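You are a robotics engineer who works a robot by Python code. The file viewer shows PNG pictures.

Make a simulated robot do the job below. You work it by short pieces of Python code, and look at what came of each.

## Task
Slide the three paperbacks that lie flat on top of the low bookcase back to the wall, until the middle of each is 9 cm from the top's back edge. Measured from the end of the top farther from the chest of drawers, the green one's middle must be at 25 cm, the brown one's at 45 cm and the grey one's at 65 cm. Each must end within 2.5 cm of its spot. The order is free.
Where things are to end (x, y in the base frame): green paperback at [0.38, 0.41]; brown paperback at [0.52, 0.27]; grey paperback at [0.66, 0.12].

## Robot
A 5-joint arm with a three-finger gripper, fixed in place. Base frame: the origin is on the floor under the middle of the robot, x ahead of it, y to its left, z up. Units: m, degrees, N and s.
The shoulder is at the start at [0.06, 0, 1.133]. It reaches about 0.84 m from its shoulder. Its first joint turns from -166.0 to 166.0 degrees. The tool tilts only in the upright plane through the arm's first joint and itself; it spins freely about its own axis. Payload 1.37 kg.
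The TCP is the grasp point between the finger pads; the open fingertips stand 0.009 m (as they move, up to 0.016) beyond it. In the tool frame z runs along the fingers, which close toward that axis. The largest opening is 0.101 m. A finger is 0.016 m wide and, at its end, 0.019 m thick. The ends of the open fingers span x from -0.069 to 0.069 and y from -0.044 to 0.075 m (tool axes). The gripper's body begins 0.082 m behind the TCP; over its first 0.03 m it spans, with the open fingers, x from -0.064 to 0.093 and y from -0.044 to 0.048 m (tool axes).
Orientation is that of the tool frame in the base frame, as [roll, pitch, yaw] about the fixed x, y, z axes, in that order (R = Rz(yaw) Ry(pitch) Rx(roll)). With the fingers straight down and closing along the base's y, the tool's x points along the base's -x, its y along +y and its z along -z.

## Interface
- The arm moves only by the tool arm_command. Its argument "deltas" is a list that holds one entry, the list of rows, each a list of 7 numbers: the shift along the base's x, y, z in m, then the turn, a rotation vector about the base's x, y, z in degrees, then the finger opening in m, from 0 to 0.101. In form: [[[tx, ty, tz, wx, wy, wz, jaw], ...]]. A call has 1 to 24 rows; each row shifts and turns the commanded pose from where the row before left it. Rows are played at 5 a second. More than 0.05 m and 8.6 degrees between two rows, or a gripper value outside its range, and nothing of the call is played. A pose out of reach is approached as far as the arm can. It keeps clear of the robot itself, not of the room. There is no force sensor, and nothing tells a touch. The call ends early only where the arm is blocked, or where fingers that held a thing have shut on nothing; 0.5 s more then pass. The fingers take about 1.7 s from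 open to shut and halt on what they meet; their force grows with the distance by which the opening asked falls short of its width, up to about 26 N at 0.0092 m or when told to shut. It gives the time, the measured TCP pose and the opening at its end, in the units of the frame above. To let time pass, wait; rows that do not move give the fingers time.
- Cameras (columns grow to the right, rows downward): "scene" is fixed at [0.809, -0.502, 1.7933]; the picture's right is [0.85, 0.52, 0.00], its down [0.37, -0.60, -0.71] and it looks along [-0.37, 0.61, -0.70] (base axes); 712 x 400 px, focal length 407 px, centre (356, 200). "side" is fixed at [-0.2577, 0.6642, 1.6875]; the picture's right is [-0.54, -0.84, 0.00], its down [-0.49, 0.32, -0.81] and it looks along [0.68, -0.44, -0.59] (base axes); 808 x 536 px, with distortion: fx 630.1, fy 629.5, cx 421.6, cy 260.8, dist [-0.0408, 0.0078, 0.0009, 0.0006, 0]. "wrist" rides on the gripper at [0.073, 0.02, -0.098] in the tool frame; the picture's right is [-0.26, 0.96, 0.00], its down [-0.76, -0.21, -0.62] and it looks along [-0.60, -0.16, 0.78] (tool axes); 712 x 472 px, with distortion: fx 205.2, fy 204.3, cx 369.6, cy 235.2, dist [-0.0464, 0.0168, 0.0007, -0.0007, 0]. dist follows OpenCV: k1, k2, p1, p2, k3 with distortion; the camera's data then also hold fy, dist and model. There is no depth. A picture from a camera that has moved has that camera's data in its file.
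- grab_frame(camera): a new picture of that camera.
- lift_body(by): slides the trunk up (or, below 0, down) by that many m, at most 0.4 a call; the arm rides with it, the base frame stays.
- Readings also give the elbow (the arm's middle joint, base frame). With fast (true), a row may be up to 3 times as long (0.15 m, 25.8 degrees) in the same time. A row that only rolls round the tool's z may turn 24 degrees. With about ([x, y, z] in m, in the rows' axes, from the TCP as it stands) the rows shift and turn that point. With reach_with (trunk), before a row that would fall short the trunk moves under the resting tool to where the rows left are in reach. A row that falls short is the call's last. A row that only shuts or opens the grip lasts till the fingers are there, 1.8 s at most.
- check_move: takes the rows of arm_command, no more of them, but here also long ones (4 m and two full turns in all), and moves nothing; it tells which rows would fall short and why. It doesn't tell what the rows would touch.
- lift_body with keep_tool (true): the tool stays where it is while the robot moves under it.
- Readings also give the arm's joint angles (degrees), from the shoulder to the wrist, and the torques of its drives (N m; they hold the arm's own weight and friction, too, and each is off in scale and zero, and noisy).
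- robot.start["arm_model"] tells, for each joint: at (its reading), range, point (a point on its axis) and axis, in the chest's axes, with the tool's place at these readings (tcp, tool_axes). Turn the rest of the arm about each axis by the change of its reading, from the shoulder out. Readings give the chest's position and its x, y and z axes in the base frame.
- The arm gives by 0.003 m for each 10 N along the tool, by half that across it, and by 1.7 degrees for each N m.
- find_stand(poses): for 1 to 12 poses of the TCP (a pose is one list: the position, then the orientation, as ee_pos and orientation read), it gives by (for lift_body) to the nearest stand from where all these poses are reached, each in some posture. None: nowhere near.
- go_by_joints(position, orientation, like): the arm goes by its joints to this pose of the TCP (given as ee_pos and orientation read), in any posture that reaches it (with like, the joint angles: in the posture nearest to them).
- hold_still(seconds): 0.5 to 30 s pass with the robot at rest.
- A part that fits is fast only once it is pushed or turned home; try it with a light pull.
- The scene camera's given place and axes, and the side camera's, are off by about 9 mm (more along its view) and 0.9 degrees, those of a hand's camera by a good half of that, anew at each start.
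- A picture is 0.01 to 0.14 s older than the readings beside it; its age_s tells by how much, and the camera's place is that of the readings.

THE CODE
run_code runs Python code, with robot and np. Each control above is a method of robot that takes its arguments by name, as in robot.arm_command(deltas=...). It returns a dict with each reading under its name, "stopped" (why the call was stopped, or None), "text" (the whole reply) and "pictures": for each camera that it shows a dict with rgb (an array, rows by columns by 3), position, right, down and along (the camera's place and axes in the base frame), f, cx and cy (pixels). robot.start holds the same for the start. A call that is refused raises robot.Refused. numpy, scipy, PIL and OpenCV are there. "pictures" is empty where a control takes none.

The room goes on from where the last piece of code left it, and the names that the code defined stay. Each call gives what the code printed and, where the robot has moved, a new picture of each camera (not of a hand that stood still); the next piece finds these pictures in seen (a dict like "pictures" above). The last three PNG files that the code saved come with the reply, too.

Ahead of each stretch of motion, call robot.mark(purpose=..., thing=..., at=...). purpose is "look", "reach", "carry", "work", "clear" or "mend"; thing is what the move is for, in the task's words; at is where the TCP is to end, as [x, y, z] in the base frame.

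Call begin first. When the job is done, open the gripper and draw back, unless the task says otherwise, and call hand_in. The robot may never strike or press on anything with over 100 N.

Request:
begin()

```text
The code runs in /workdir/runs/start0.
t: 0.0
ee_pos: [0.366, 0.0319, 1.3345]
orientation: [180.0, 0.0, -180.0]
finger_gap: 0.0982
joint angles: [-5.7, 4.8, 0.0, 70.2, 0.0, 105.0, 5.7]
joint torques: [-0.16, -8.13, -0.02, -5.84, 0.08, -0.02, 0.08]
elbow: [0.1233, 0.006, 1.4656]
trunk travel left (down, up): [-0.532, 0.058]
chest position: [0.0002, 0.0008, 1.132]
chest axes: [[1.0, 0.0002, 0.0005], [-0.0002, 1.0, -0.0008], [-0.0005, 0.0008, 1.0]]
at 0 s; pictures: scene, wrist, side
```

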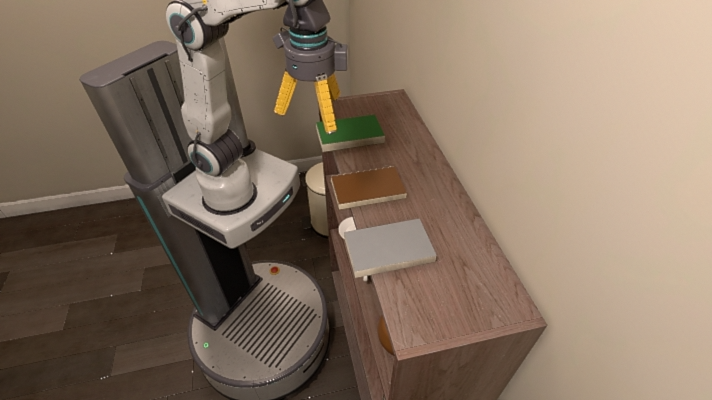

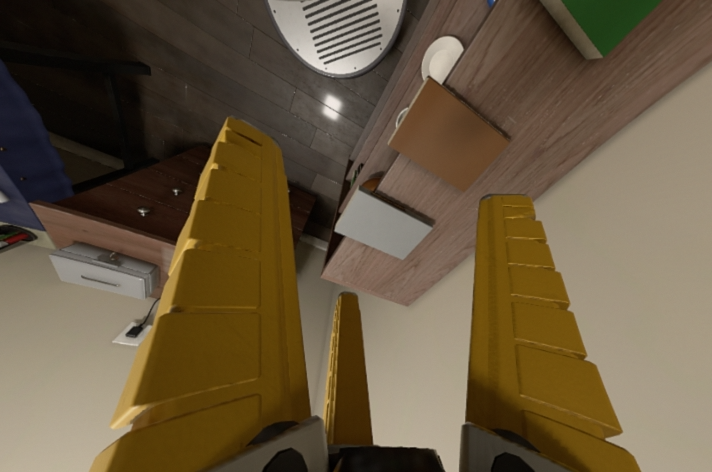

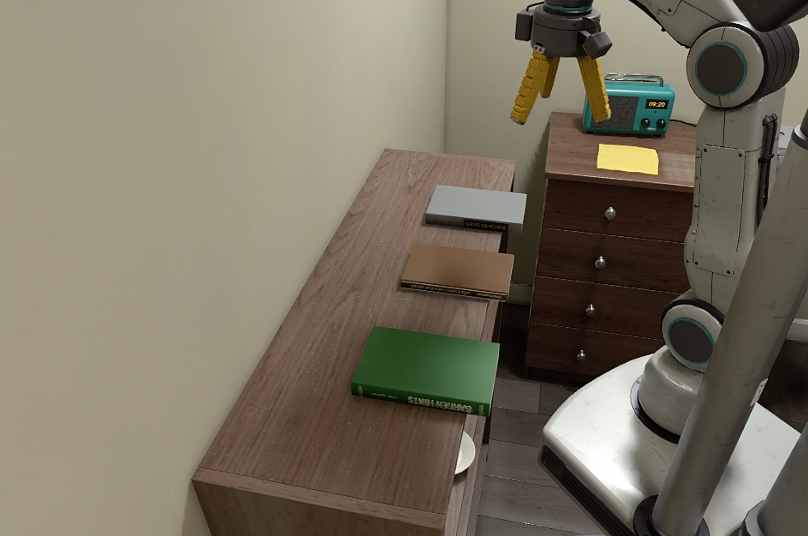

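```python
import cv2, json
from PIL import Image
S=robot.start
print({k:v for k,v in S.items() if k not in('pictures','text')})
P=S['pictures']
for k,p in P.items():
    print(k,{a:b for a,b in p.items() if a!='rgb'})
def crop(p,box,name,s=4):
    im=Image.fromarray(p['rgb']).crop(box); im=im.resize((im.width*s,im.height*s),Image.BICUBIC); im.save(name)
crop(P['scene'],(290,70,570,380),'a.png',4)
crop(P['side'],(330,130,560,440),'b.png',4)
crop(P['wrist'],(300,0,712,320),'c.png',3)
```

```text
{'stopped': None, 't': 0.0, 'ee_pos': [0.366, 0.0319, 1.3345], 'orientation': [180.0, 0.0, -180.0], 'finger_gap': 0.0982, 'joint angles': [-5.7, 4.8, 0.0, 70.2, 0.0, 105.0, 5.7], 'joint torques': [-0.16, -8.13, -0.02, -5.84, 0.08, -0.02, 0.08], 'elbow': [0.1233, 0.006, 1.4656], 'trunk travel left (down, up)': [-0.532, 0.058], 'chest position': [0.0002, 0.0008, 1.132], 'chest axes': [[1.0, 0.0002, 0.0005], [-0.0002, 1.0, -0.0008], [-0.0005, 0.0008, 1.0]], 'arm_model': {'at': [-5.69, 4.81, 0.0, 70.16, 0.0, 105.03, 5.68], 'range': [[-164.0, 164.0], [-84.0, 118.0], [0.0, 0.0], [2.0, 147.0], [0.0, 0.0], [-115.0, 115.0], [-172.0, 172.0]], 'point': [[0.0604, -0.0008, -0.1563], [0.0605, -0.0009, 0.0001], [0.069, -0.0001, 0.101], [0.1236, 0.0051, 0.3337], [0.1955, 0.0123, 0.3893], [0.3676, 0.0294, 0.4357], [0.3675, 0.0294, 0.3657]], 'axis': [[-0.0005, 0.0008, -1.0], [-0.0992, 0.9951, 0.0008], [0.0, 0.0, 0.0], [-0.0992, 0.9951, 0.0008], [0.0, 0.0, 0.0], [-0.0992, 0.9951, 0.0008], [-0.0005, 0.0008, -1.0]], 'slides': [False, False, False, False, False, False, False], 'tcp': [0.3674, 0.0296, 0.2007], 'tool_axes': [[-1.0, -0.0002, 0.0005], [-0.0002, 1.0, 0.0008], [-0.0005, 0.0008, -1.0]]}}
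scene {'position': array([ 0.809 , -0.502 ,  1.7933]), 'right': array([0.8516, 0.5242, 0.    ]), 'down': array([ 0.3683, -0.5984, -0.7115]), 'along': array([-0.373 ,  0.606 , -0.7026]), 'f': 407.3, 'cx': 356.0, 'cy': 200.0, 'age_s': 0.018}
wrist {'position': array([0.2942, 0.0523, 1.4329]), 'right': array([2.647e-01, 9.644e-01, 6.000e-04]), 'down': array([ 0.7551, -0.2076,  0.6219]), 'along': array([ 0.5998, -0.1642, -0.7832]), 'f': 205.2, 'cx': 369.6, 'cy': 235.2, 'fy': 204.3, 'dist': array([-0.0464,  0.0168,  0.0007, -0.0007,  0.    ]), 'model': 'radial', 'age_s': 0.016}
side {'position': array([-0.2577,  0.6642,  1.6875]), 'right': array([-0.5427, -0.8399,  0.    ]), 'down': array([-0.4948,  0.3197, -0.8081]), 'along': array([ 0.6787, -0.4385, -0.5891]), 'f': 630.1, 'cx': 421.6, 'cy': 260.8, 'fy': 629.5, 'dist': array([-0.0408,  0.0078,  0.0009,  0.0006,  0.    ]), 'model': 'radial', 'age_s': 0.046}
at 0 s; pictures: a.png, b.png, c.png
```

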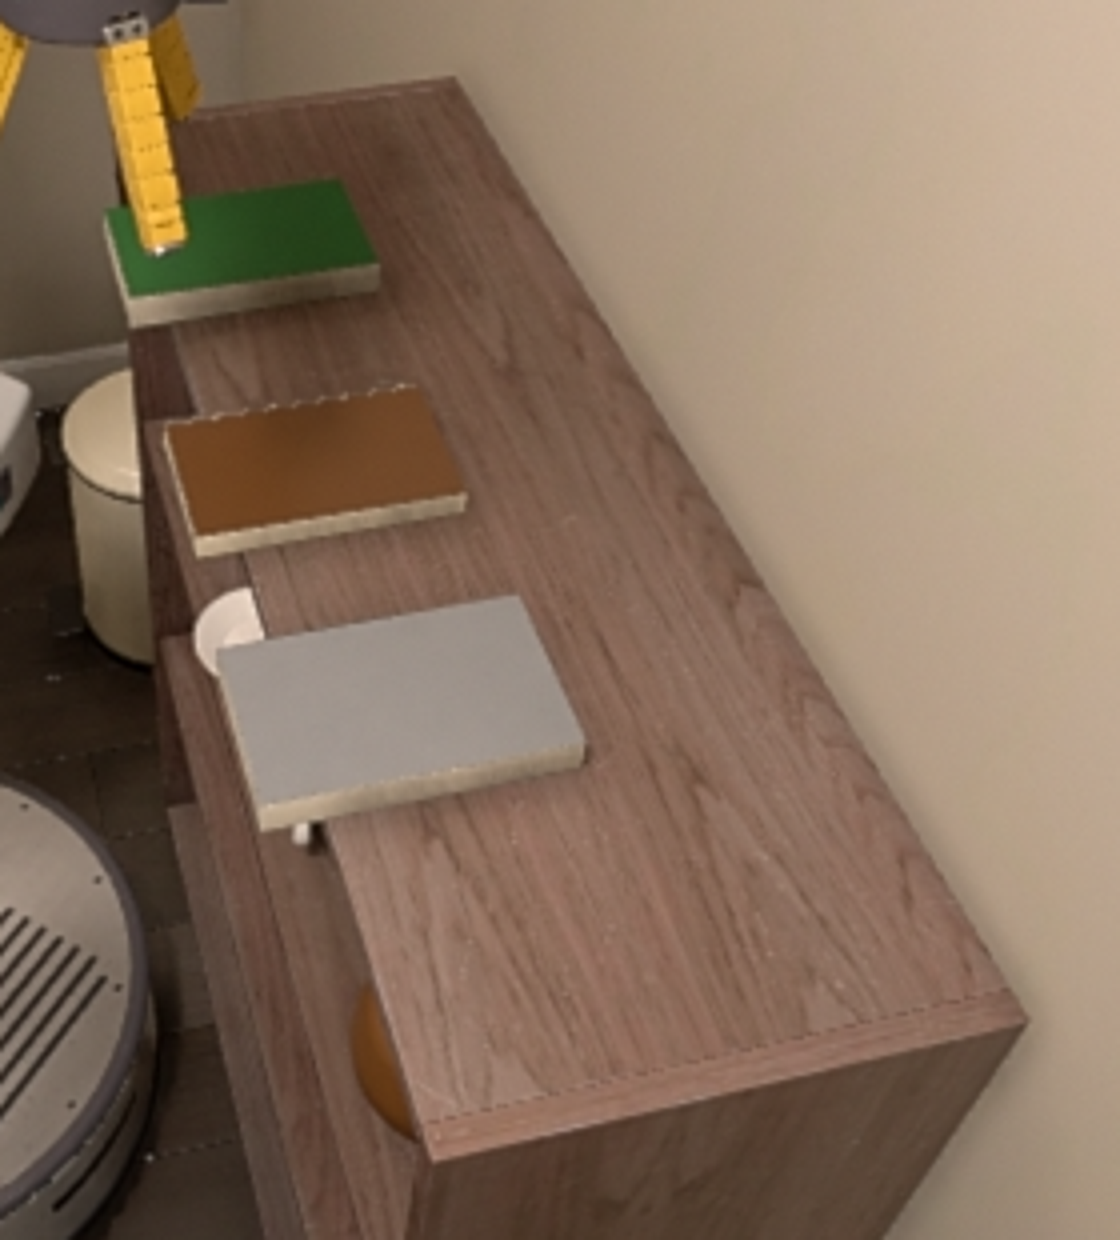

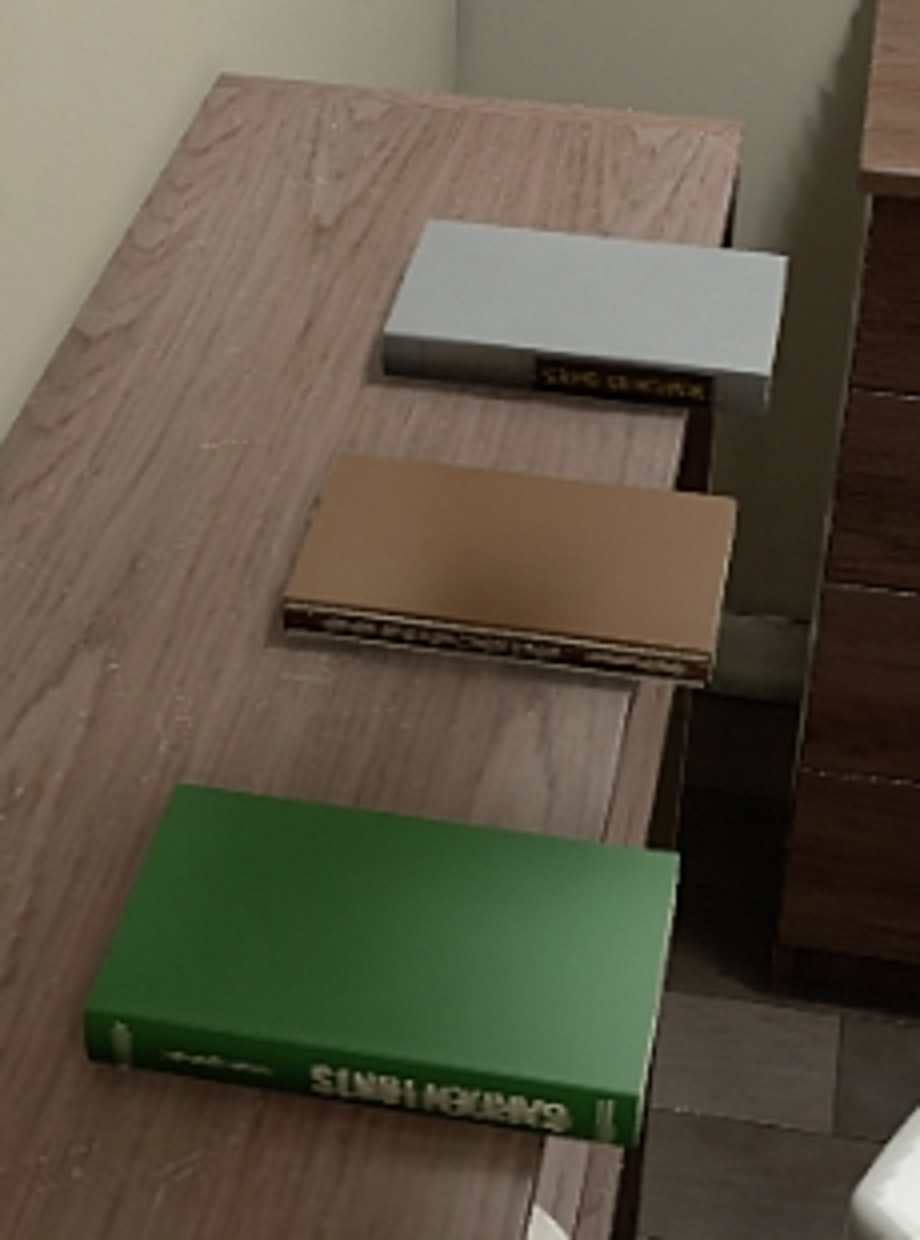

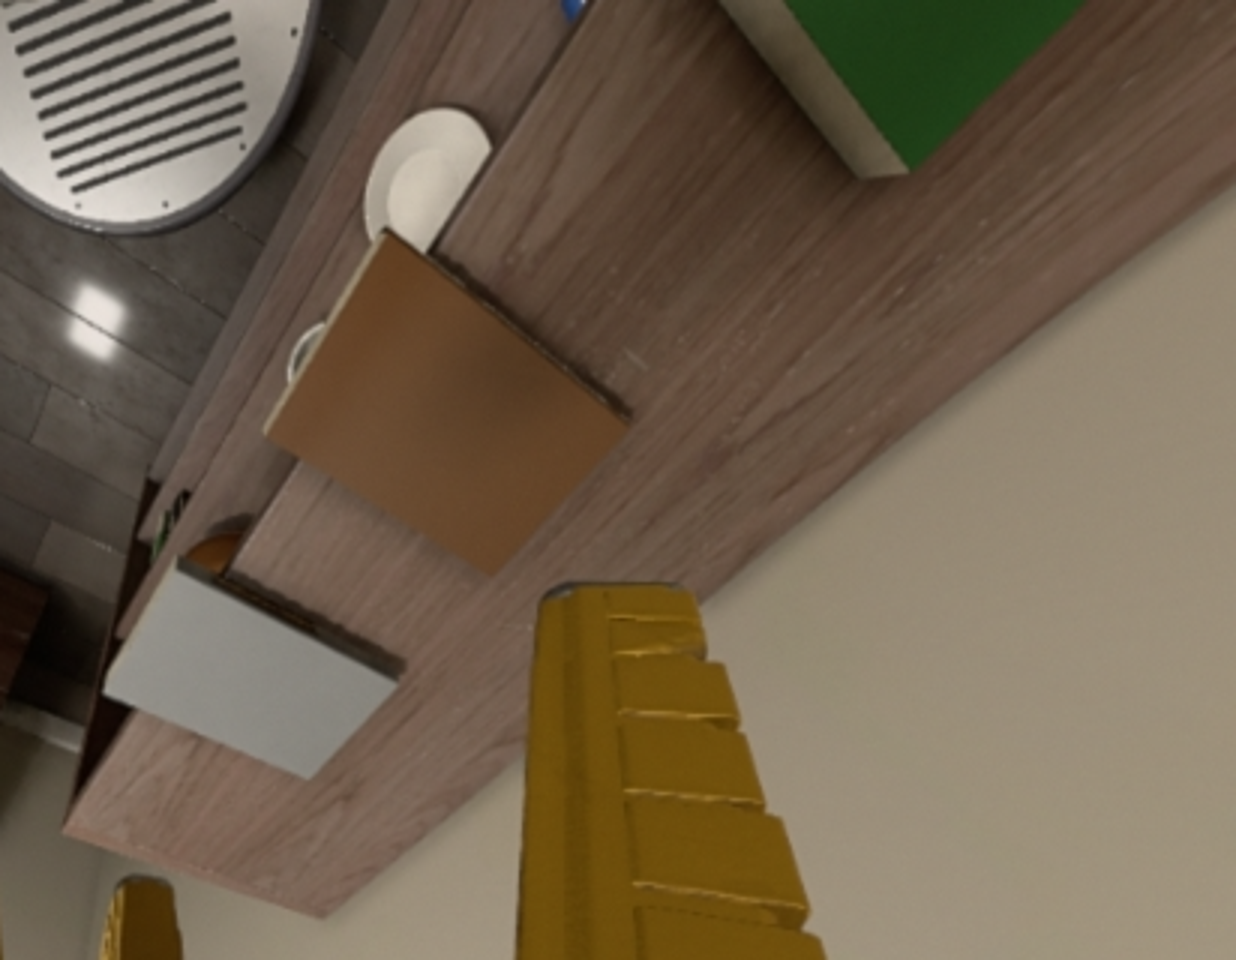

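```python
from scipy.optimize import least_squares
from scipy.spatial.transform import Rotation as Rot
crop(P['side'],(170,420,520,536),'a.png',4)
crop(P['side'],(490,0,640,140),'b.png',6)
crop(P['scene'],(255,20,365,145),'c.png',7)
def proj(p,X,d=np.zeros(6)):
    X=np.atleast_2d(X)
    R=np.array([p['right'],p['down'],p['along']])
    R=R@Rot.from_rotvec(d[3:]).as_matrix().T
    c=(X-(p['position']+d[:3]))@R.T
    x=c[:,0]/c[:,2]; y=c[:,1]/c[:,2]
    if 'dist' in p:
        k1,k2,p1,p2,k3=p['dist']; r2=x*x+y*y; g=1+k1*r2+k2*r2**2+k3*r2**3
        x,y=x*g+2*p1*x*y+p2*(r2+2*x*x), y*g+p1*(r2+2*y*y)+2*p2*x*y
    return np.c_[p['f']*x+p['cx'],p.get('fy',p['f'])*y+p['cy']]
# obs: (cam, obj, iu, iv, iz, px) ; iv=0 front,1 back
obs=[]
def add(cam,o,s,L):
    for k,(X,Y) in L: obs.append((cam,k,np.array([X/s+o[0],Y/s+o[1]])))
add('scene',(290,70),4,[(('top',0,1,1),(457,77)),(('top',1,1,1),(1028,1019)),(('top',1,0,1),(435,1162)),
(('green',0,0,1),(105,211)),(('green',0,1,1),(338,179)),(('green',1,1,1),(379,262)),(('green',1,0,1),(130,297)),(('green',1,1,0),(379,289)),(('green',1,0,0),(132,327)),
(('brown',0,0,1),(165,425)),(('brown',0,1,1),(416,384)),(('brown',1,1,1),(467,492)),(('brown',1,0,1),(196,537)),(('brown',1,1,0),(466,510)),(('brown',1,0,0),(198,557)),
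(('grey',0,0,1),(217,650)),(('grey',0,1,1),(518,595)),(('grey',1,1,1),(585,739)),(('grey',1,0,1),(259,805)),(('grey',1,1,0),(583,765)),(('grey',1,0,0),(262,832))])
add('side',(330,130),4,[(('top',1,1,1),(220,73)),(('top',1,0,1),(742,122)),
(('grey',1,1,1),(428,220)),(('grey',1,0,1),(788,257)),(('grey',0,0,1),(769,374)),(('grey',0,1,1),(384,333)),(('grey',0,1,0),(384,373)),(('grey',0,0,0),(765,413)),
(('brown',1,1,1),(338,454)),(('brown',1,0,1),(737,498)),(('brown',0,0,1),(713,654)),(('brown',0,1,1),(284,596)),(('brown',0,1,0),(284,630)),(('brown',0,0,0),(709,686)),
(('green',1,1,1),(181,784)),(('green',1,0,1),(680,854)),(('green',0,0,1),(640,1095)),(('green',0,1,1),(85,1011)),(('green',0,1,0),(88,1059)),(('green',0,0,0),(636,1146))])
add('side',(0,0),1,[(('top',0,1,1),(192,479.5))])
add('wrist',(300,0),3,[(('brown',0,0,1),(387,232)),(('brown',0,1,1),(630,424)),(('brown',1,1,1),(492,576)),(('brown',1,0,1),(266,433)),
(('grey',0,0,1),(179,568)),(('grey',0,1,1),(399,682)),(('grey',1,1,1),(309,779)),(('grey',1,0,1),(106,694)),(('green',1,1,1),(911,172)),(('green',1,1,0),(862,178)),
(('top',1,0,1),(63,830)),(('top',1,1,1),(324,918))])
names=['green','brown','grey']; cams=['scene','side','wrist']
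tg={'green':np.array([.38,.41]),'brown':np.array([.52,.27]),'grey':np.array([.66,.12])}
tu={'green':.25,'brown':.45,'grey':.65}
def ax(a): return np.array([np.cos(a),np.sin(a)]),np.array([-np.sin(a),np.cos(a)])
def pt(x,k):
    o,iu,iv,iz=k
    if o=='top':
        U,V=ax(x[2]); return np.r_[x[:2]+U*x[3]*iu-V*x[4]*(1-iv),x[5]]
    b=x[6+6*names.index(o):][:6]; U,V=ax(b[2])
    return np.r_[b[:2]+U*b[3]*(iu-.5)+V*b[4]*(iv-.5),x[5]+b[5]*iz]
def res(x,useT=True):
    r=[]
    for cam,k,px in obs:
        d=x[24+6*cams.index(cam):][:6]
        r+=list((proj(P[cam],pt(x,k),d)[0]-px)/0.5)
    for i,c in enumerate(cams):
        d=x[24+6*i:][:6]; s=.55 if c=='wrist' else 1
        r+=list(d[:3]/(.006*s))+list(d[3:]/np.radians(.55*s))
    if useT:
        U,V=ax(x[2])
        for n in names: r+=list((x[:2]+U*tu[n]-V*.09-tg[n])/.003)
    return np.array(r)
a=-np.pi/4
x0=np.r_[.27,.65,a,.9,.3,1.0, .26,.3,a,.12,.18,.02, .4,.15,a,.12,.18,.02,.54,0,a,.12,.18,.02,np.zeros(18)]
np.set_printoptions(precision=4,suppress=True,linewidth=150)
for useT in (False,True):
    sol=least_squares(res,x0,args=(useT,)); x=sol.x
    sd=np.sqrt(np.diag(np.linalg.inv(sol.jac.T@sol.jac)))
    print('cost',sol.cost,len(sol.fun)); print(x.reshape(-1,6)); print(sd[:12])
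    U,V=ax(x[2])
    for i,n in enumerate(names):
        b=x[6+6*i:][:6]; print(n,(b[:2]-x[:2])@U,(b[:2]-x[:2])@V,np.degrees(b[2]-x[2]),'target',x[:2]+U*tu[n]-V*.09)
```

```text
cost 30.64653914665716 126
[[ 0.2633  0.6515 -0.7809  0.9069  0.2998  1.0585]
 [ 0.2533  0.3264 -0.7831  0.1132  0.1825  0.0243]
 [ 0.4178  0.1562 -0.7808  0.1064  0.1733  0.0163]
 [ 0.5596  0.011  -0.7806  0.1106  0.1791  0.0226]
 [-0.0043 -0.0021 -0.006  -0.0122  0.0027  0.0103]
 [-0.0008  0.0028  0.0036 -0.0033 -0.0096 -0.0015]
 [ 0.0016 -0.0002  0.0007 -0.0043 -0.0036  0.0008]]
[0.0036 0.0042 0.0037 0.0047 0.0019 0.0038 0.0029 0.0032 0.0049 0.0009 0.0011 0.0006]
green 0.22184314126485755 -0.23794304145906348 -0.12307266894658431 target [0.3775 0.4116]
brown 0.45847769628140733 -0.24305519350852337 0.005831594481664256 target [0.5195 0.2709]
grey 0.6613572429335445 -0.24631240244321503 0.01737618257073894 target [0.6616 0.1301]
cost 34.0927002305902 132
[[ 0.2648  0.6486 -0.7838  0.9044  0.2988  1.0598]
 [ 0.2539  0.3244 -0.786   0.1128  0.182   0.0243]
 [ 0.4175  0.1542 -0.7835  0.1061  0.1728  0.0163]
 [ 0.5586  0.0091 -0.7833  0.1103  0.1786  0.0226]
 [-0.0065 -0.0028 -0.0067 -0.0127  0.0037  0.0079]
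 [ 0.002   0.0011  0.0031 -0.0032 -0.0098 -0.0041]
 [ 0.0014 -0.0014  0.0011 -0.0047 -0.0034 -0.0017]]
[0.0021 0.0018 0.0034 0.0036 0.0015 0.0034 0.0016 0.0018 0.0046 0.0009 0.0009 0.0005]
green 0.22117725895509271 -0.23730279191229767 -0.12698947950214204 target [0.3783 0.4084]
brown 0.45716877887354584 -0.24232801205463117 0.014327579060668743 target [0.52   0.2672]
grey 0.6595168103452967 -0.24550733567163385 0.02722928330674595 target [0.6616 0.126 ]
at 0 s; pictures: a.png, b.png, c.png
```

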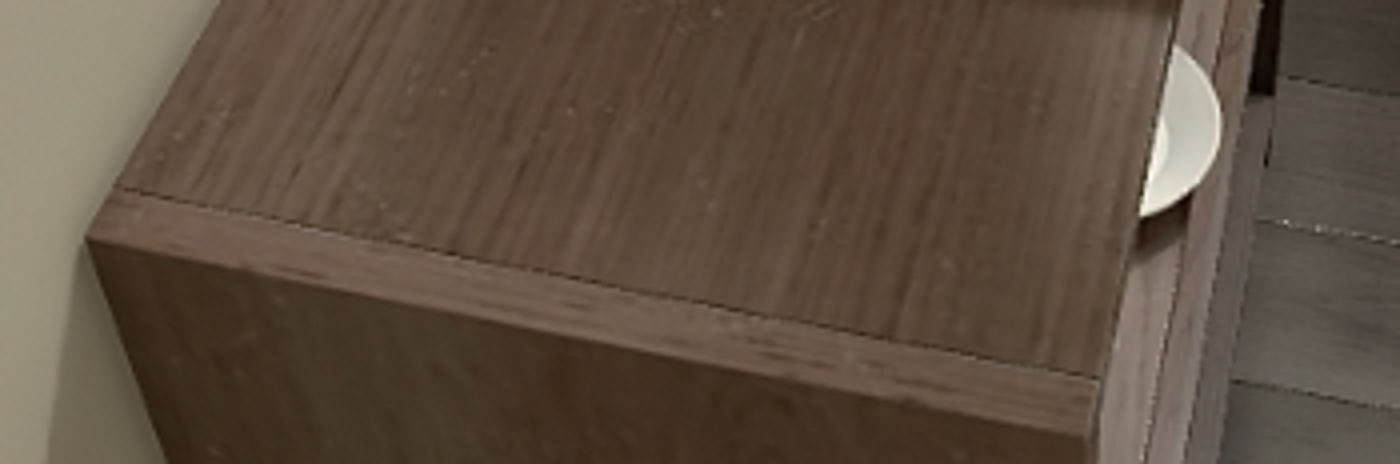

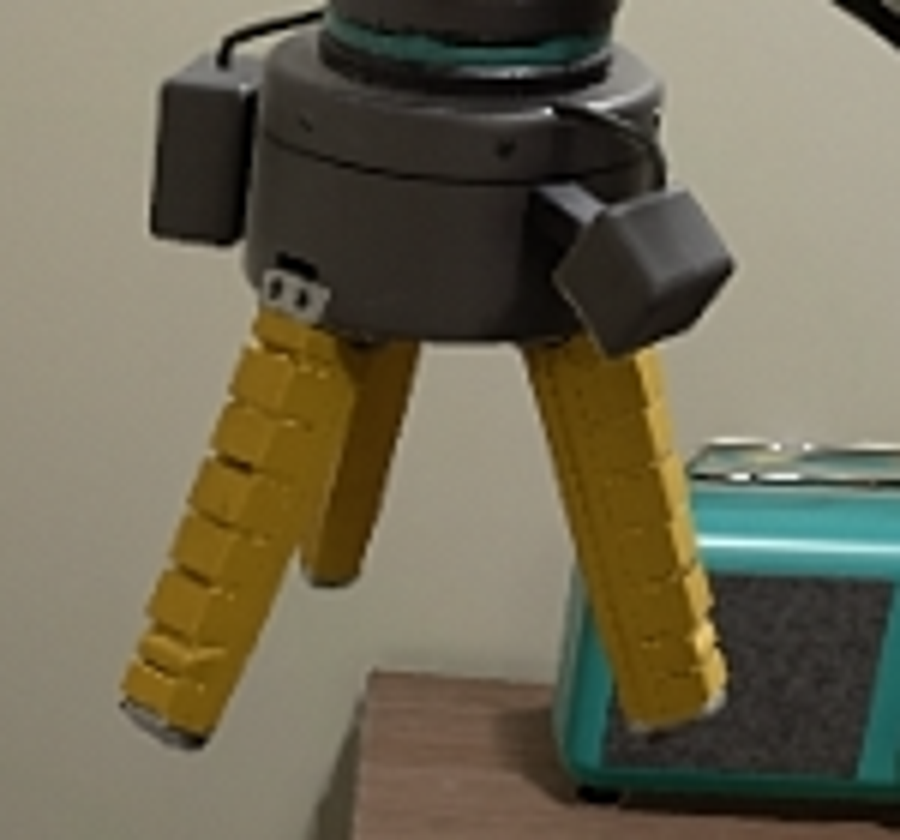

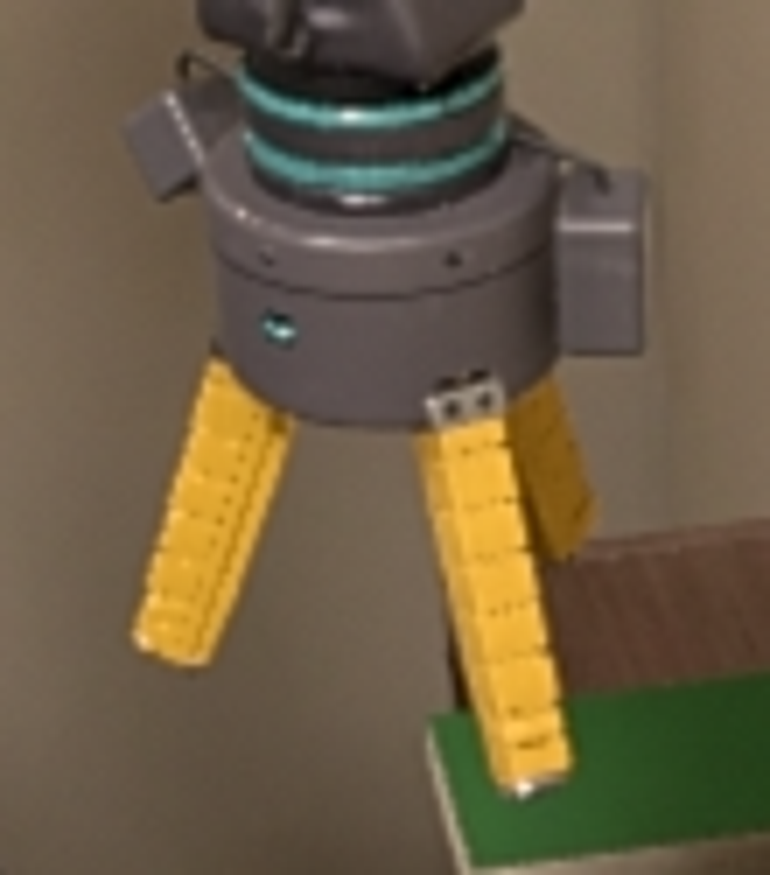

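```python
add('side',(170,420),4,[(('top',0,0,1),(1088,438))])
sol=least_squares(res,x); x=sol.x; print(x.reshape(-1,6),sol.cost)
O=x[:2].copy(); U,V=ax(x[2]); ZT=x[5]
def W(u,v,z): return np.r_[O+U*u+V*v,z]
ori=[180,0,-165]
poses=[list(W(u,v,1.081))+ori for u,v in [(.665,-.383),(.655,-.21),(.46,-.378),(.453,-.205),(.205,-.376),(.238,-.21)]]
print(np.array(poses))
print(robot.find_stand(poses=poses)['text'])
cur=np.array(S['ee_pos']); rows=[]
for i,p in enumerate(poses):
    rows.append(list(np.array(p[:3])-cur)+[0,0,15 if i==0 else 0,.042]); cur=np.array(p[:3])
print(robot.check_move(deltas=[rows])['text'])
```

```text
[[ 0.2651  0.6491 -0.7851  0.9045  0.2979  1.0599]
 [ 0.2545  0.324  -0.7852  0.1127  0.1821  0.0244]
 [ 0.4179  0.154  -0.7832  0.1059  0.1727  0.0164]
 [ 0.5588  0.009  -0.7831  0.1101  0.1785  0.0226]
 [-0.0067 -0.0026 -0.008  -0.0121  0.0038  0.0077]
 [ 0.003   0.0008  0.005  -0.0029 -0.008  -0.0039]
 [ 0.002  -0.0018  0.0009 -0.0041 -0.0032 -0.0018]] 36.07794006516872
[[   0.4647   -0.0919    1.081   180.        0.     -165.    ]
 [   0.5799    0.0375    1.081   180.        0.     -165.    ]
 [   0.3233    0.0565    1.081   180.        0.     -165.    ]
 [   0.4406    0.1838    1.081   180.        0.     -165.    ]
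 [   0.1443    0.2382    1.081   180.        0.     -165.    ]
 [   0.285     0.3323    1.081   180.        0.     -165.    ]]
by: 0.0
every row is in reach
at 0 s; pictures: scene, wrist, side
```

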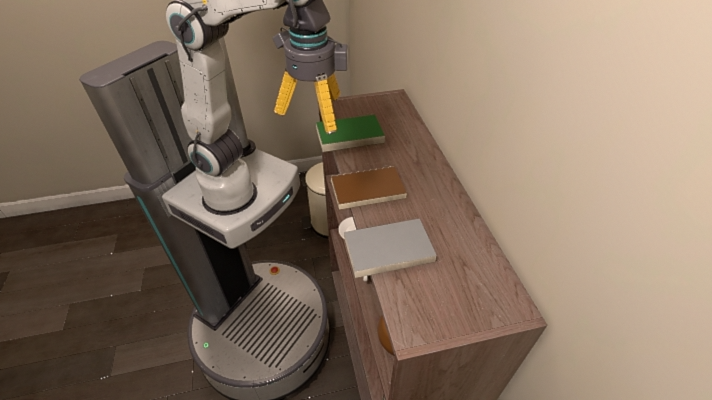

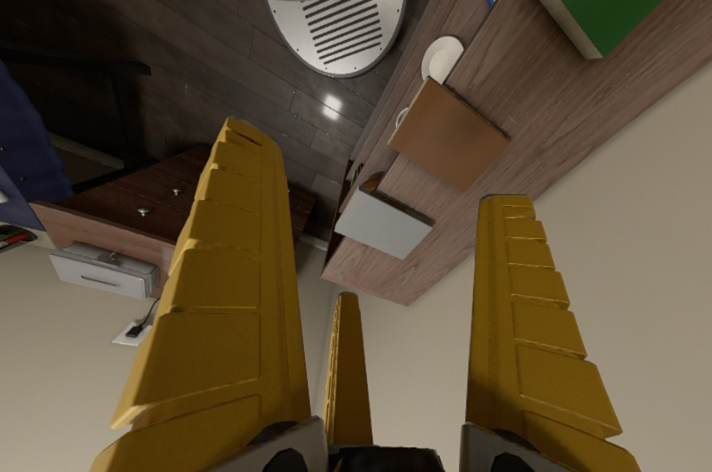

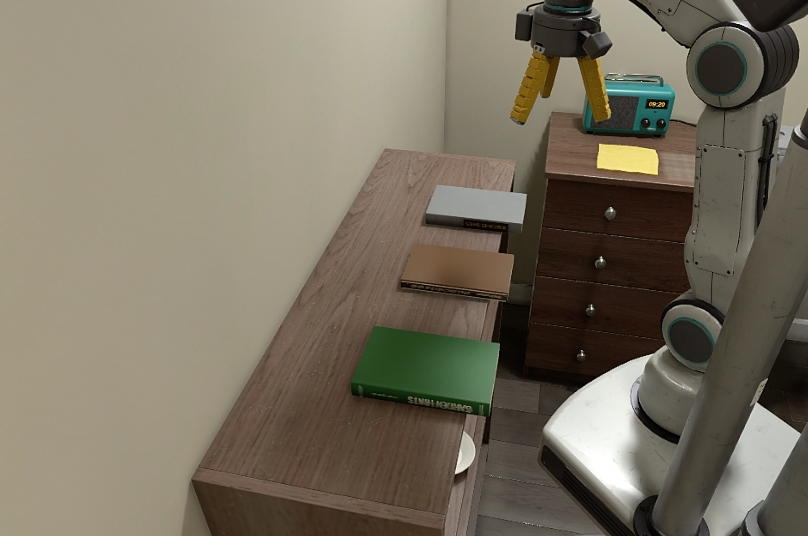

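```python
cmd=np.array(S['ee_pos']); JAW=.044
def bez(pts,t):
    p=[np.array(q,float) for q in pts]
    while len(p)>1: p=[a*(1-t)+b*t for a,b in zip(p[:-1],p[1:])]
    return p[0]
def ease(n,ramp=2):
    w=np.array([min(1,(i+.7)/(ramp+.7),(n-1-i+.7)/(ramp+.7)) for i in range(n)]); return np.cumsum(w)/w.sum()
def curve(pts,n,ramp=2):
    c=np.array([bez(pts,t) for t in np.linspace(0,1,300)])
    s=np.r_[0,np.cumsum(np.linalg.norm(np.diff(c,axis=0),axis=1))]; s/=s[-1]
    return np.array([[np.interp(e,s,c[:,k]) for k in range(3)] for e in ease(n,ramp)])
def play(path,yaws=None):
    global cmd
    d=np.diff(np.vstack([cmd,path]),axis=0)
    rows=[[*map(float,q),0,0,float(yaws[i]) if yaws is not None else 0,JAW] for i,q in enumerate(d)]
    r=robot.arm_command(deltas=[rows]); cmd=np.array(path[-1]); print(r['text']); print('cmd',cmd); return r
goal=W(.664,-.385,1.084)
robot.mark(purpose='reach',thing='grey paperback',at=list(map(float,goal)))
path=curve([cmd,np.r_[goal[:2],1.24],goal],10)
r1=play(path,np.diff(np.r_[0,ease(8),1,1])*15)
```

```text
t: 2.5
ee_pos: [0.4624, -0.0937, 1.0827]
orientation: [179.9, -0.2, -164.9]
finger_gap: 0.0431
joint angles: [13.1, 24.5, 0.0, 97.1, 0.0, 58.7, -28.2]
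joint torques: [0.05, -13.47, 0.29, -5.59, 0.07, -0.1, 0.14]
elbow: [0.2275, -0.0384, 1.4261]
joints allow a turn about the tool's z of: [200.0, -140.0]
trunk travel left (down, up): [-0.532, 0.058]
chest position: [0.0006, 0.0004, 1.132]
chest axes: [[1.0, 0.0, 0.0001], [0.0, 1.0, -0.0005], [-0.0001, 0.0005, 1.0]]
cmd [ 0.4626 -0.0926  1.084 ]
at 2 s; pictures: scene, wrist, side
```

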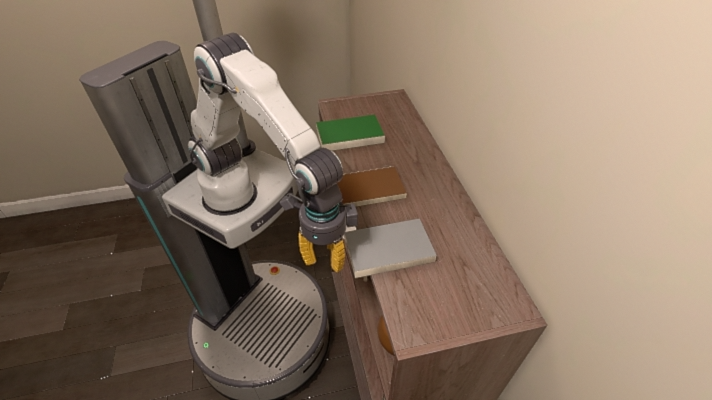

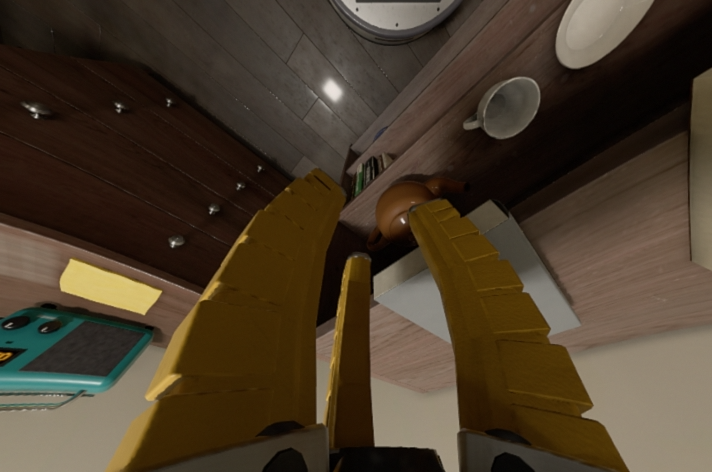

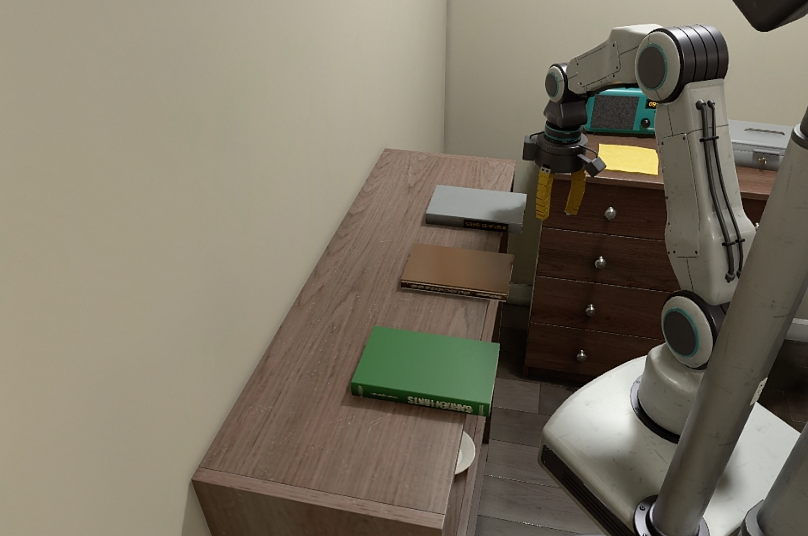

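```python
P1=dict(seen)
crop(P1['wrist'],(290,50,712,410),'a.png',3)
crop(P1['side'],(490,140,620,250),'b.png',8)
crop(P1['scene'],(280,200,390,300),'c.png',9)
d=x[36:42]
for k in [('grey',0,0,1),('grey',0,0,0),('grey',1,0,1),('grey',1,0,0),('grey',0,1,1),('brown',1,0,0),('brown',1,1,0),('top',1,1,1)]:
    print(k,(proj(P1['wrist'],pt(x,k),d)[0]-[290,50])*3)
```

```text
('grey', 0, 0, 1) [635.3008 504.7339]
('grey', 0, 0, 0) [585.8436 450.2886]
('grey', 1, 0, 1) [246.5967 739.3689]
('grey', 1, 0, 0) [246.1362 676.6355]
('grey', 0, 1, 1) [858.0837 820.3467]
('brown', 1, 0, 0) [1159.7566  108.4531]
('brown', 1, 1, 0) [1185.1873  633.525 ]
('top', 1, 1, 1) [ 392.5682 1027.1348]
at 2 s; pictures: a.png, b.png, c.png
```

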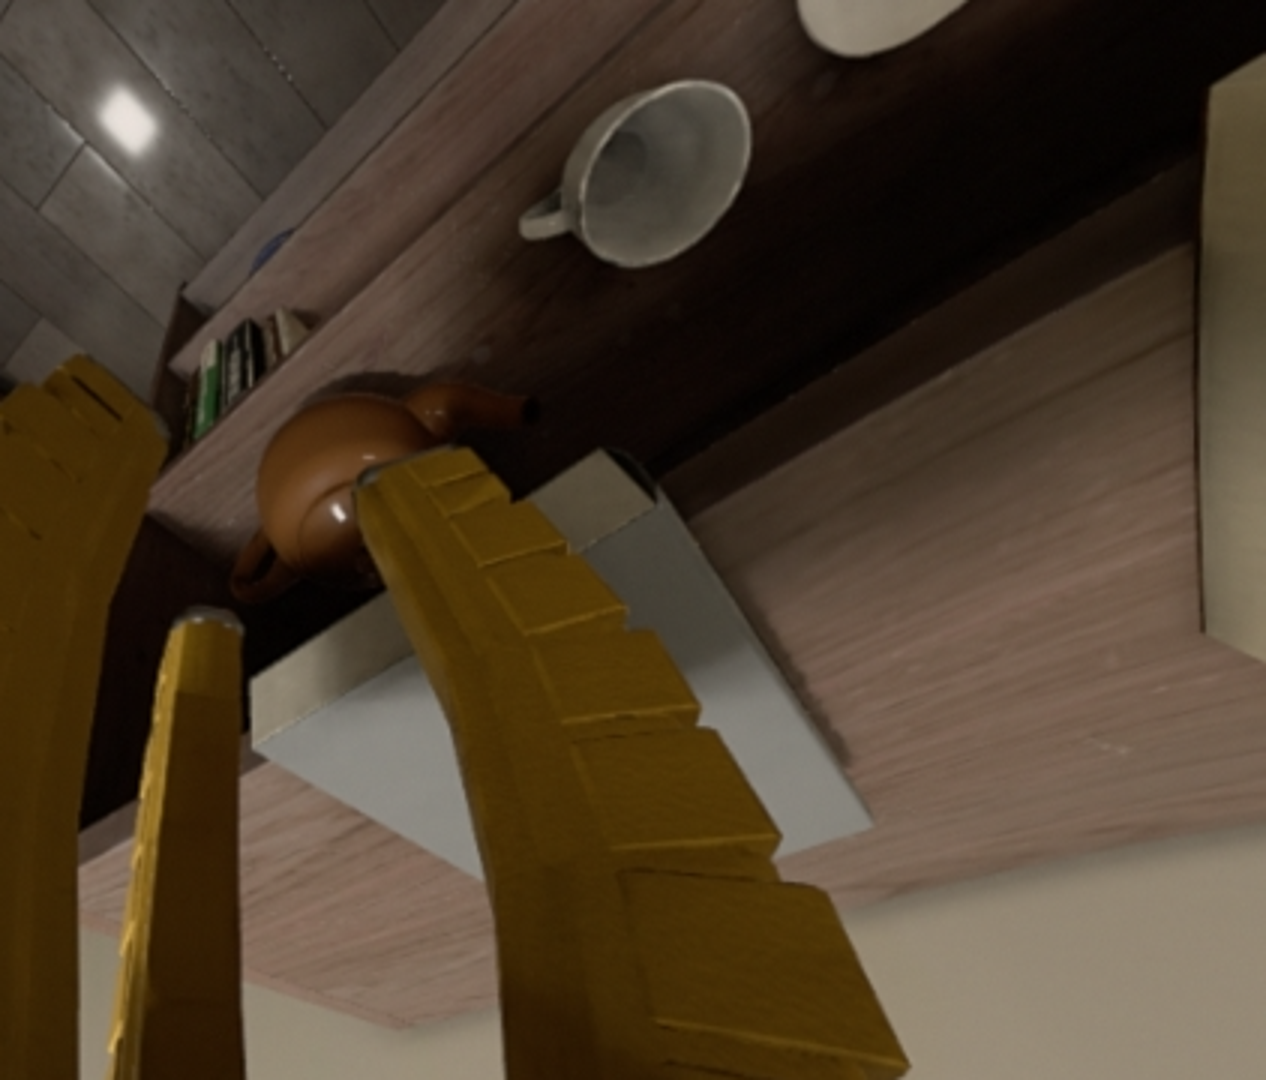

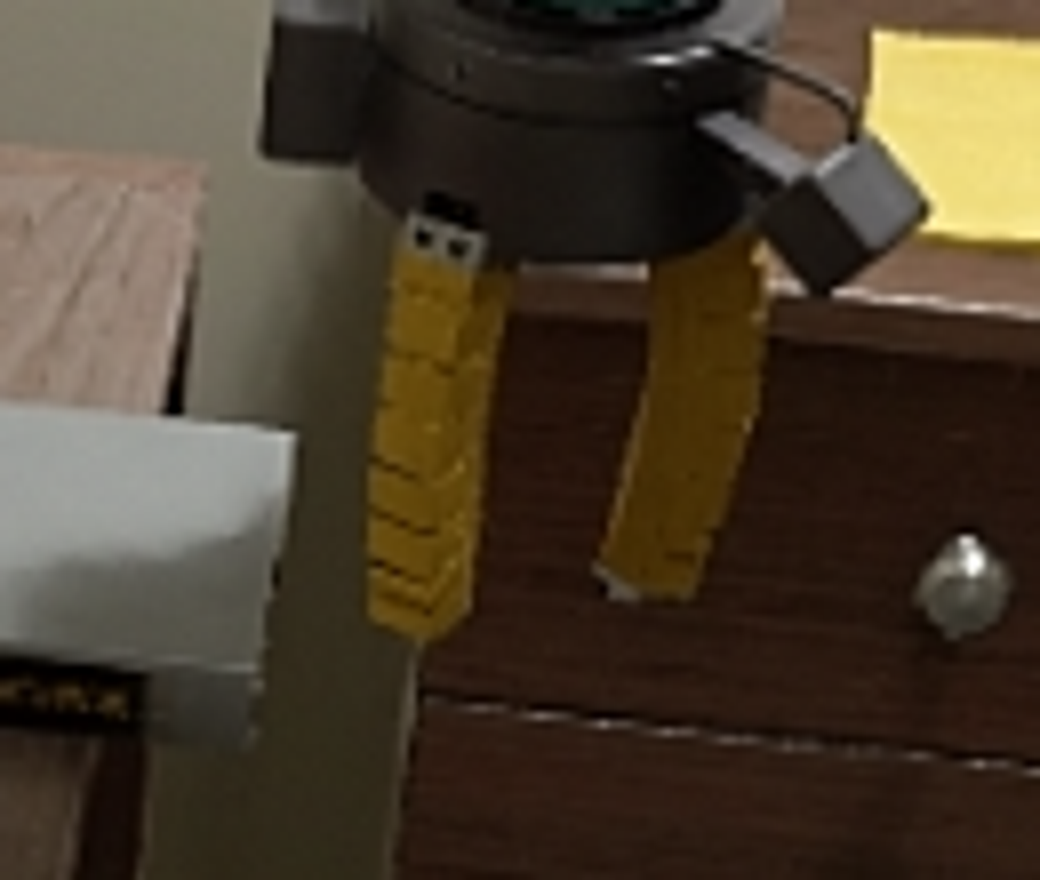

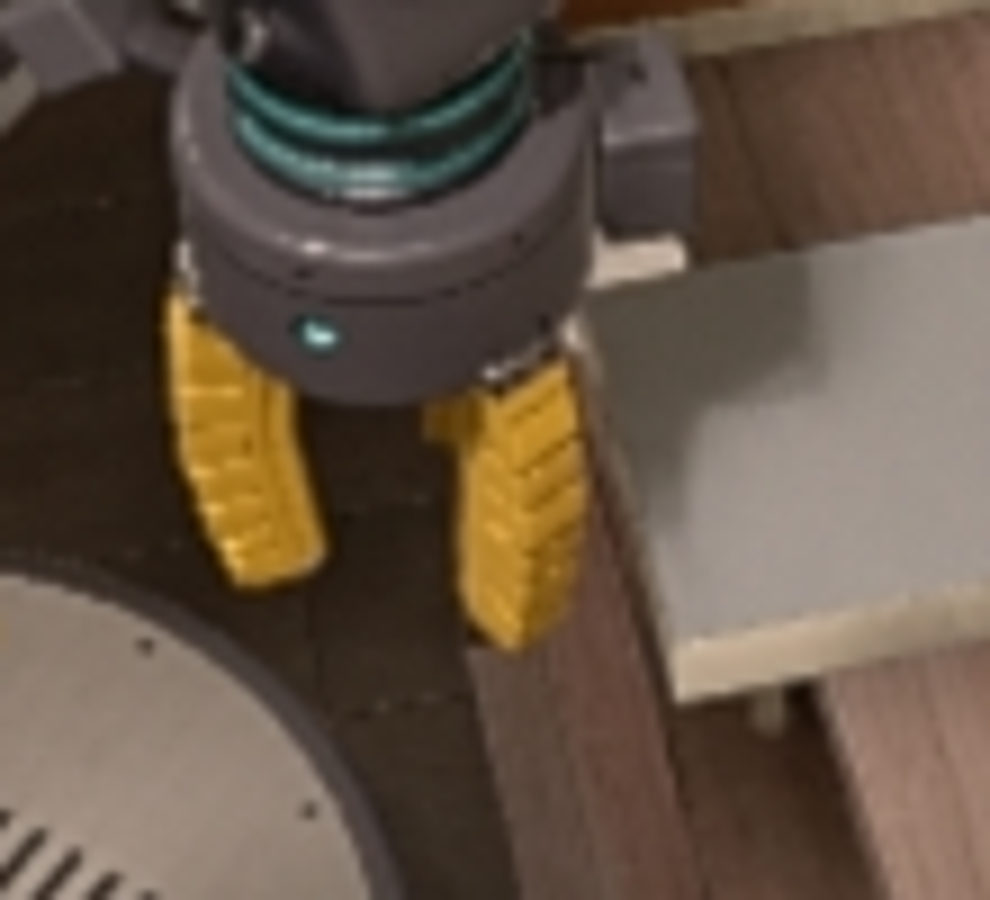

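```python
PP=dict(P); PP['w1']=P1['wrist']
def camR(p): return np.array([p['right'],p['down'],p['along']])
def dcam(x,cam):
    if cam in cams: return x[24+6*cams.index(cam):][:6]
    Rr=camR(PP[cam]).T@camR(P['wrist']); d=x[36:42]
    return np.r_[Rr@d[:3],Rr@d[3:]]
add('w1',(290,50),3,[(('grey',0,0,1),(658,503)),(('grey',0,0,0),(604,447)),(('grey',1,0,1),(252,745)),(('grey',1,0,0),(251,680)),(('grey',0,1,1),(873,824)),(('brown',1,0,0),(1209,88)),(('brown',1,1,0),(1203,632)),(('top',1,1,1),(404,1029))])
def res(x,useT=True):
    r=[]
    for cam,k,px in obs:
        r+=list((proj(PP[cam],pt(x,k),dcam(x,cam))[0]-px)/(0.5 if cam in cams else 1.2))
    for i,c in enumerate(cams):
        d=x[24+6*i:][:6]; s=.55 if c=='wrist' else 1
        r+=list(d[:3]/(.006*s))+list(d[3:]/np.radians(.55*s))
    if useT:
        U,V=ax(x[2])
        for n in names: r+=list((x[:2]+U*tu[n]-V*.09-tg[n])/.003)
    return np.array(r)
sol=least_squares(res,x); x=sol.x; print(x.reshape(-1,6),sol.cost)
print(np.sqrt(np.diag(np.linalg.inv(sol.jac.T@sol.jac))).reshape(-1,6)[[0,6]])
print(sol.fun[2*len(obs)-16:2*len(obs)])
def ray(p,px,d):
    K=np.array([[p['f'],0,p['cx']],[0,p.get('fy',p['f']),p['cy']],[0,0,1]])
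    n=cv2.undistortPoints(np.array(px,float).reshape(1,1,2),K,np.array(p.get('dist',np.zeros(5))))[0,0]
    R=camR(p)@Rot.from_rotvec(d[3:]).as_matrix().T
    return p['position']+d[:3], np.linalg.inv(R)@np.r_[n,1]
# overlay finger-tip model
def tips(r,ri,ro,zi,zo):
    R=Rot.from_euler('xyz',r['orientation'],degrees=True).as_matrix(); out=[]
    for a in np.radians([90,210,330]):
        e=np.array([np.cos(a),np.sin(a),0]); t=np.array([-np.sin(a),np.cos(a),0])
        out.append([np.array(r['ee_pos'])+R@(e*q+t*s+[0,0,z]) for q,s,z in[(ri,-.008,zi),(ri,.008,zi),(ro,.008,zo),(ro,-.008,zo)]])
    return np.array(out)
def over(p,d,box,s,polys,name):
    im=np.array(Image.fromarray(p['rgb']).crop(box).resize(((box[2]-box[0])*s,(box[3]-box[1])*s),Image.BICUBIC))
    for q in polys:
        cv2.polylines(im,[np.round((proj(p,np.array(q),d)-box[:2])*s).astype(np.int32)],True,(0,255,255),1,cv2.LINE_AA)
    Image.fromarray(im).save(name)
T=tips(r1,.0205,.039,.015,.011)
over(P1['wrist'],dcam(x,'w1'),(280,140,520,320),5,T,'a.png')
over(P1['side'],dcam(x,'side'),(490,140,620,250),8,T,'b.png')
over(P1['scene'],dcam(x,'scene'),(280,200,390,300),9,T,'c.png')
```

```text
[[ 0.265   0.6476 -0.7862  0.8979  0.2966  1.0635]
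 [ 0.254   0.3241 -0.7863  0.1121  0.1813  0.0242]
 [ 0.4161  0.155  -0.7858  0.1047  0.1717  0.0164]
 [ 0.5555  0.0111 -0.7851  0.1096  0.1773  0.0227]
 [-0.0132  0.0025 -0.0087 -0.0121  0.0026  0.0062]
 [ 0.0056 -0.001   0.0064 -0.0017 -0.0073 -0.0048]
 [ 0.0012 -0.0019  0.0009  0.0011 -0.0035 -0.0023]] 43.21936789756709
[[0.0019 0.0016 0.0029 0.0019 0.001  0.0028]
 [0.0017 0.0018 0.0028 0.0019 0.0019 0.0031]]
[-0.2648  0.1403 -0.3716  0.1462  0.5817 -0.1432  0.4015 -0.1365 -0.2033 -0.294  -0.3401  0.3471  0.4621  0.309  -1.9002  0.3485]
at 2 s; pictures: a.png, b.png, c.png
```

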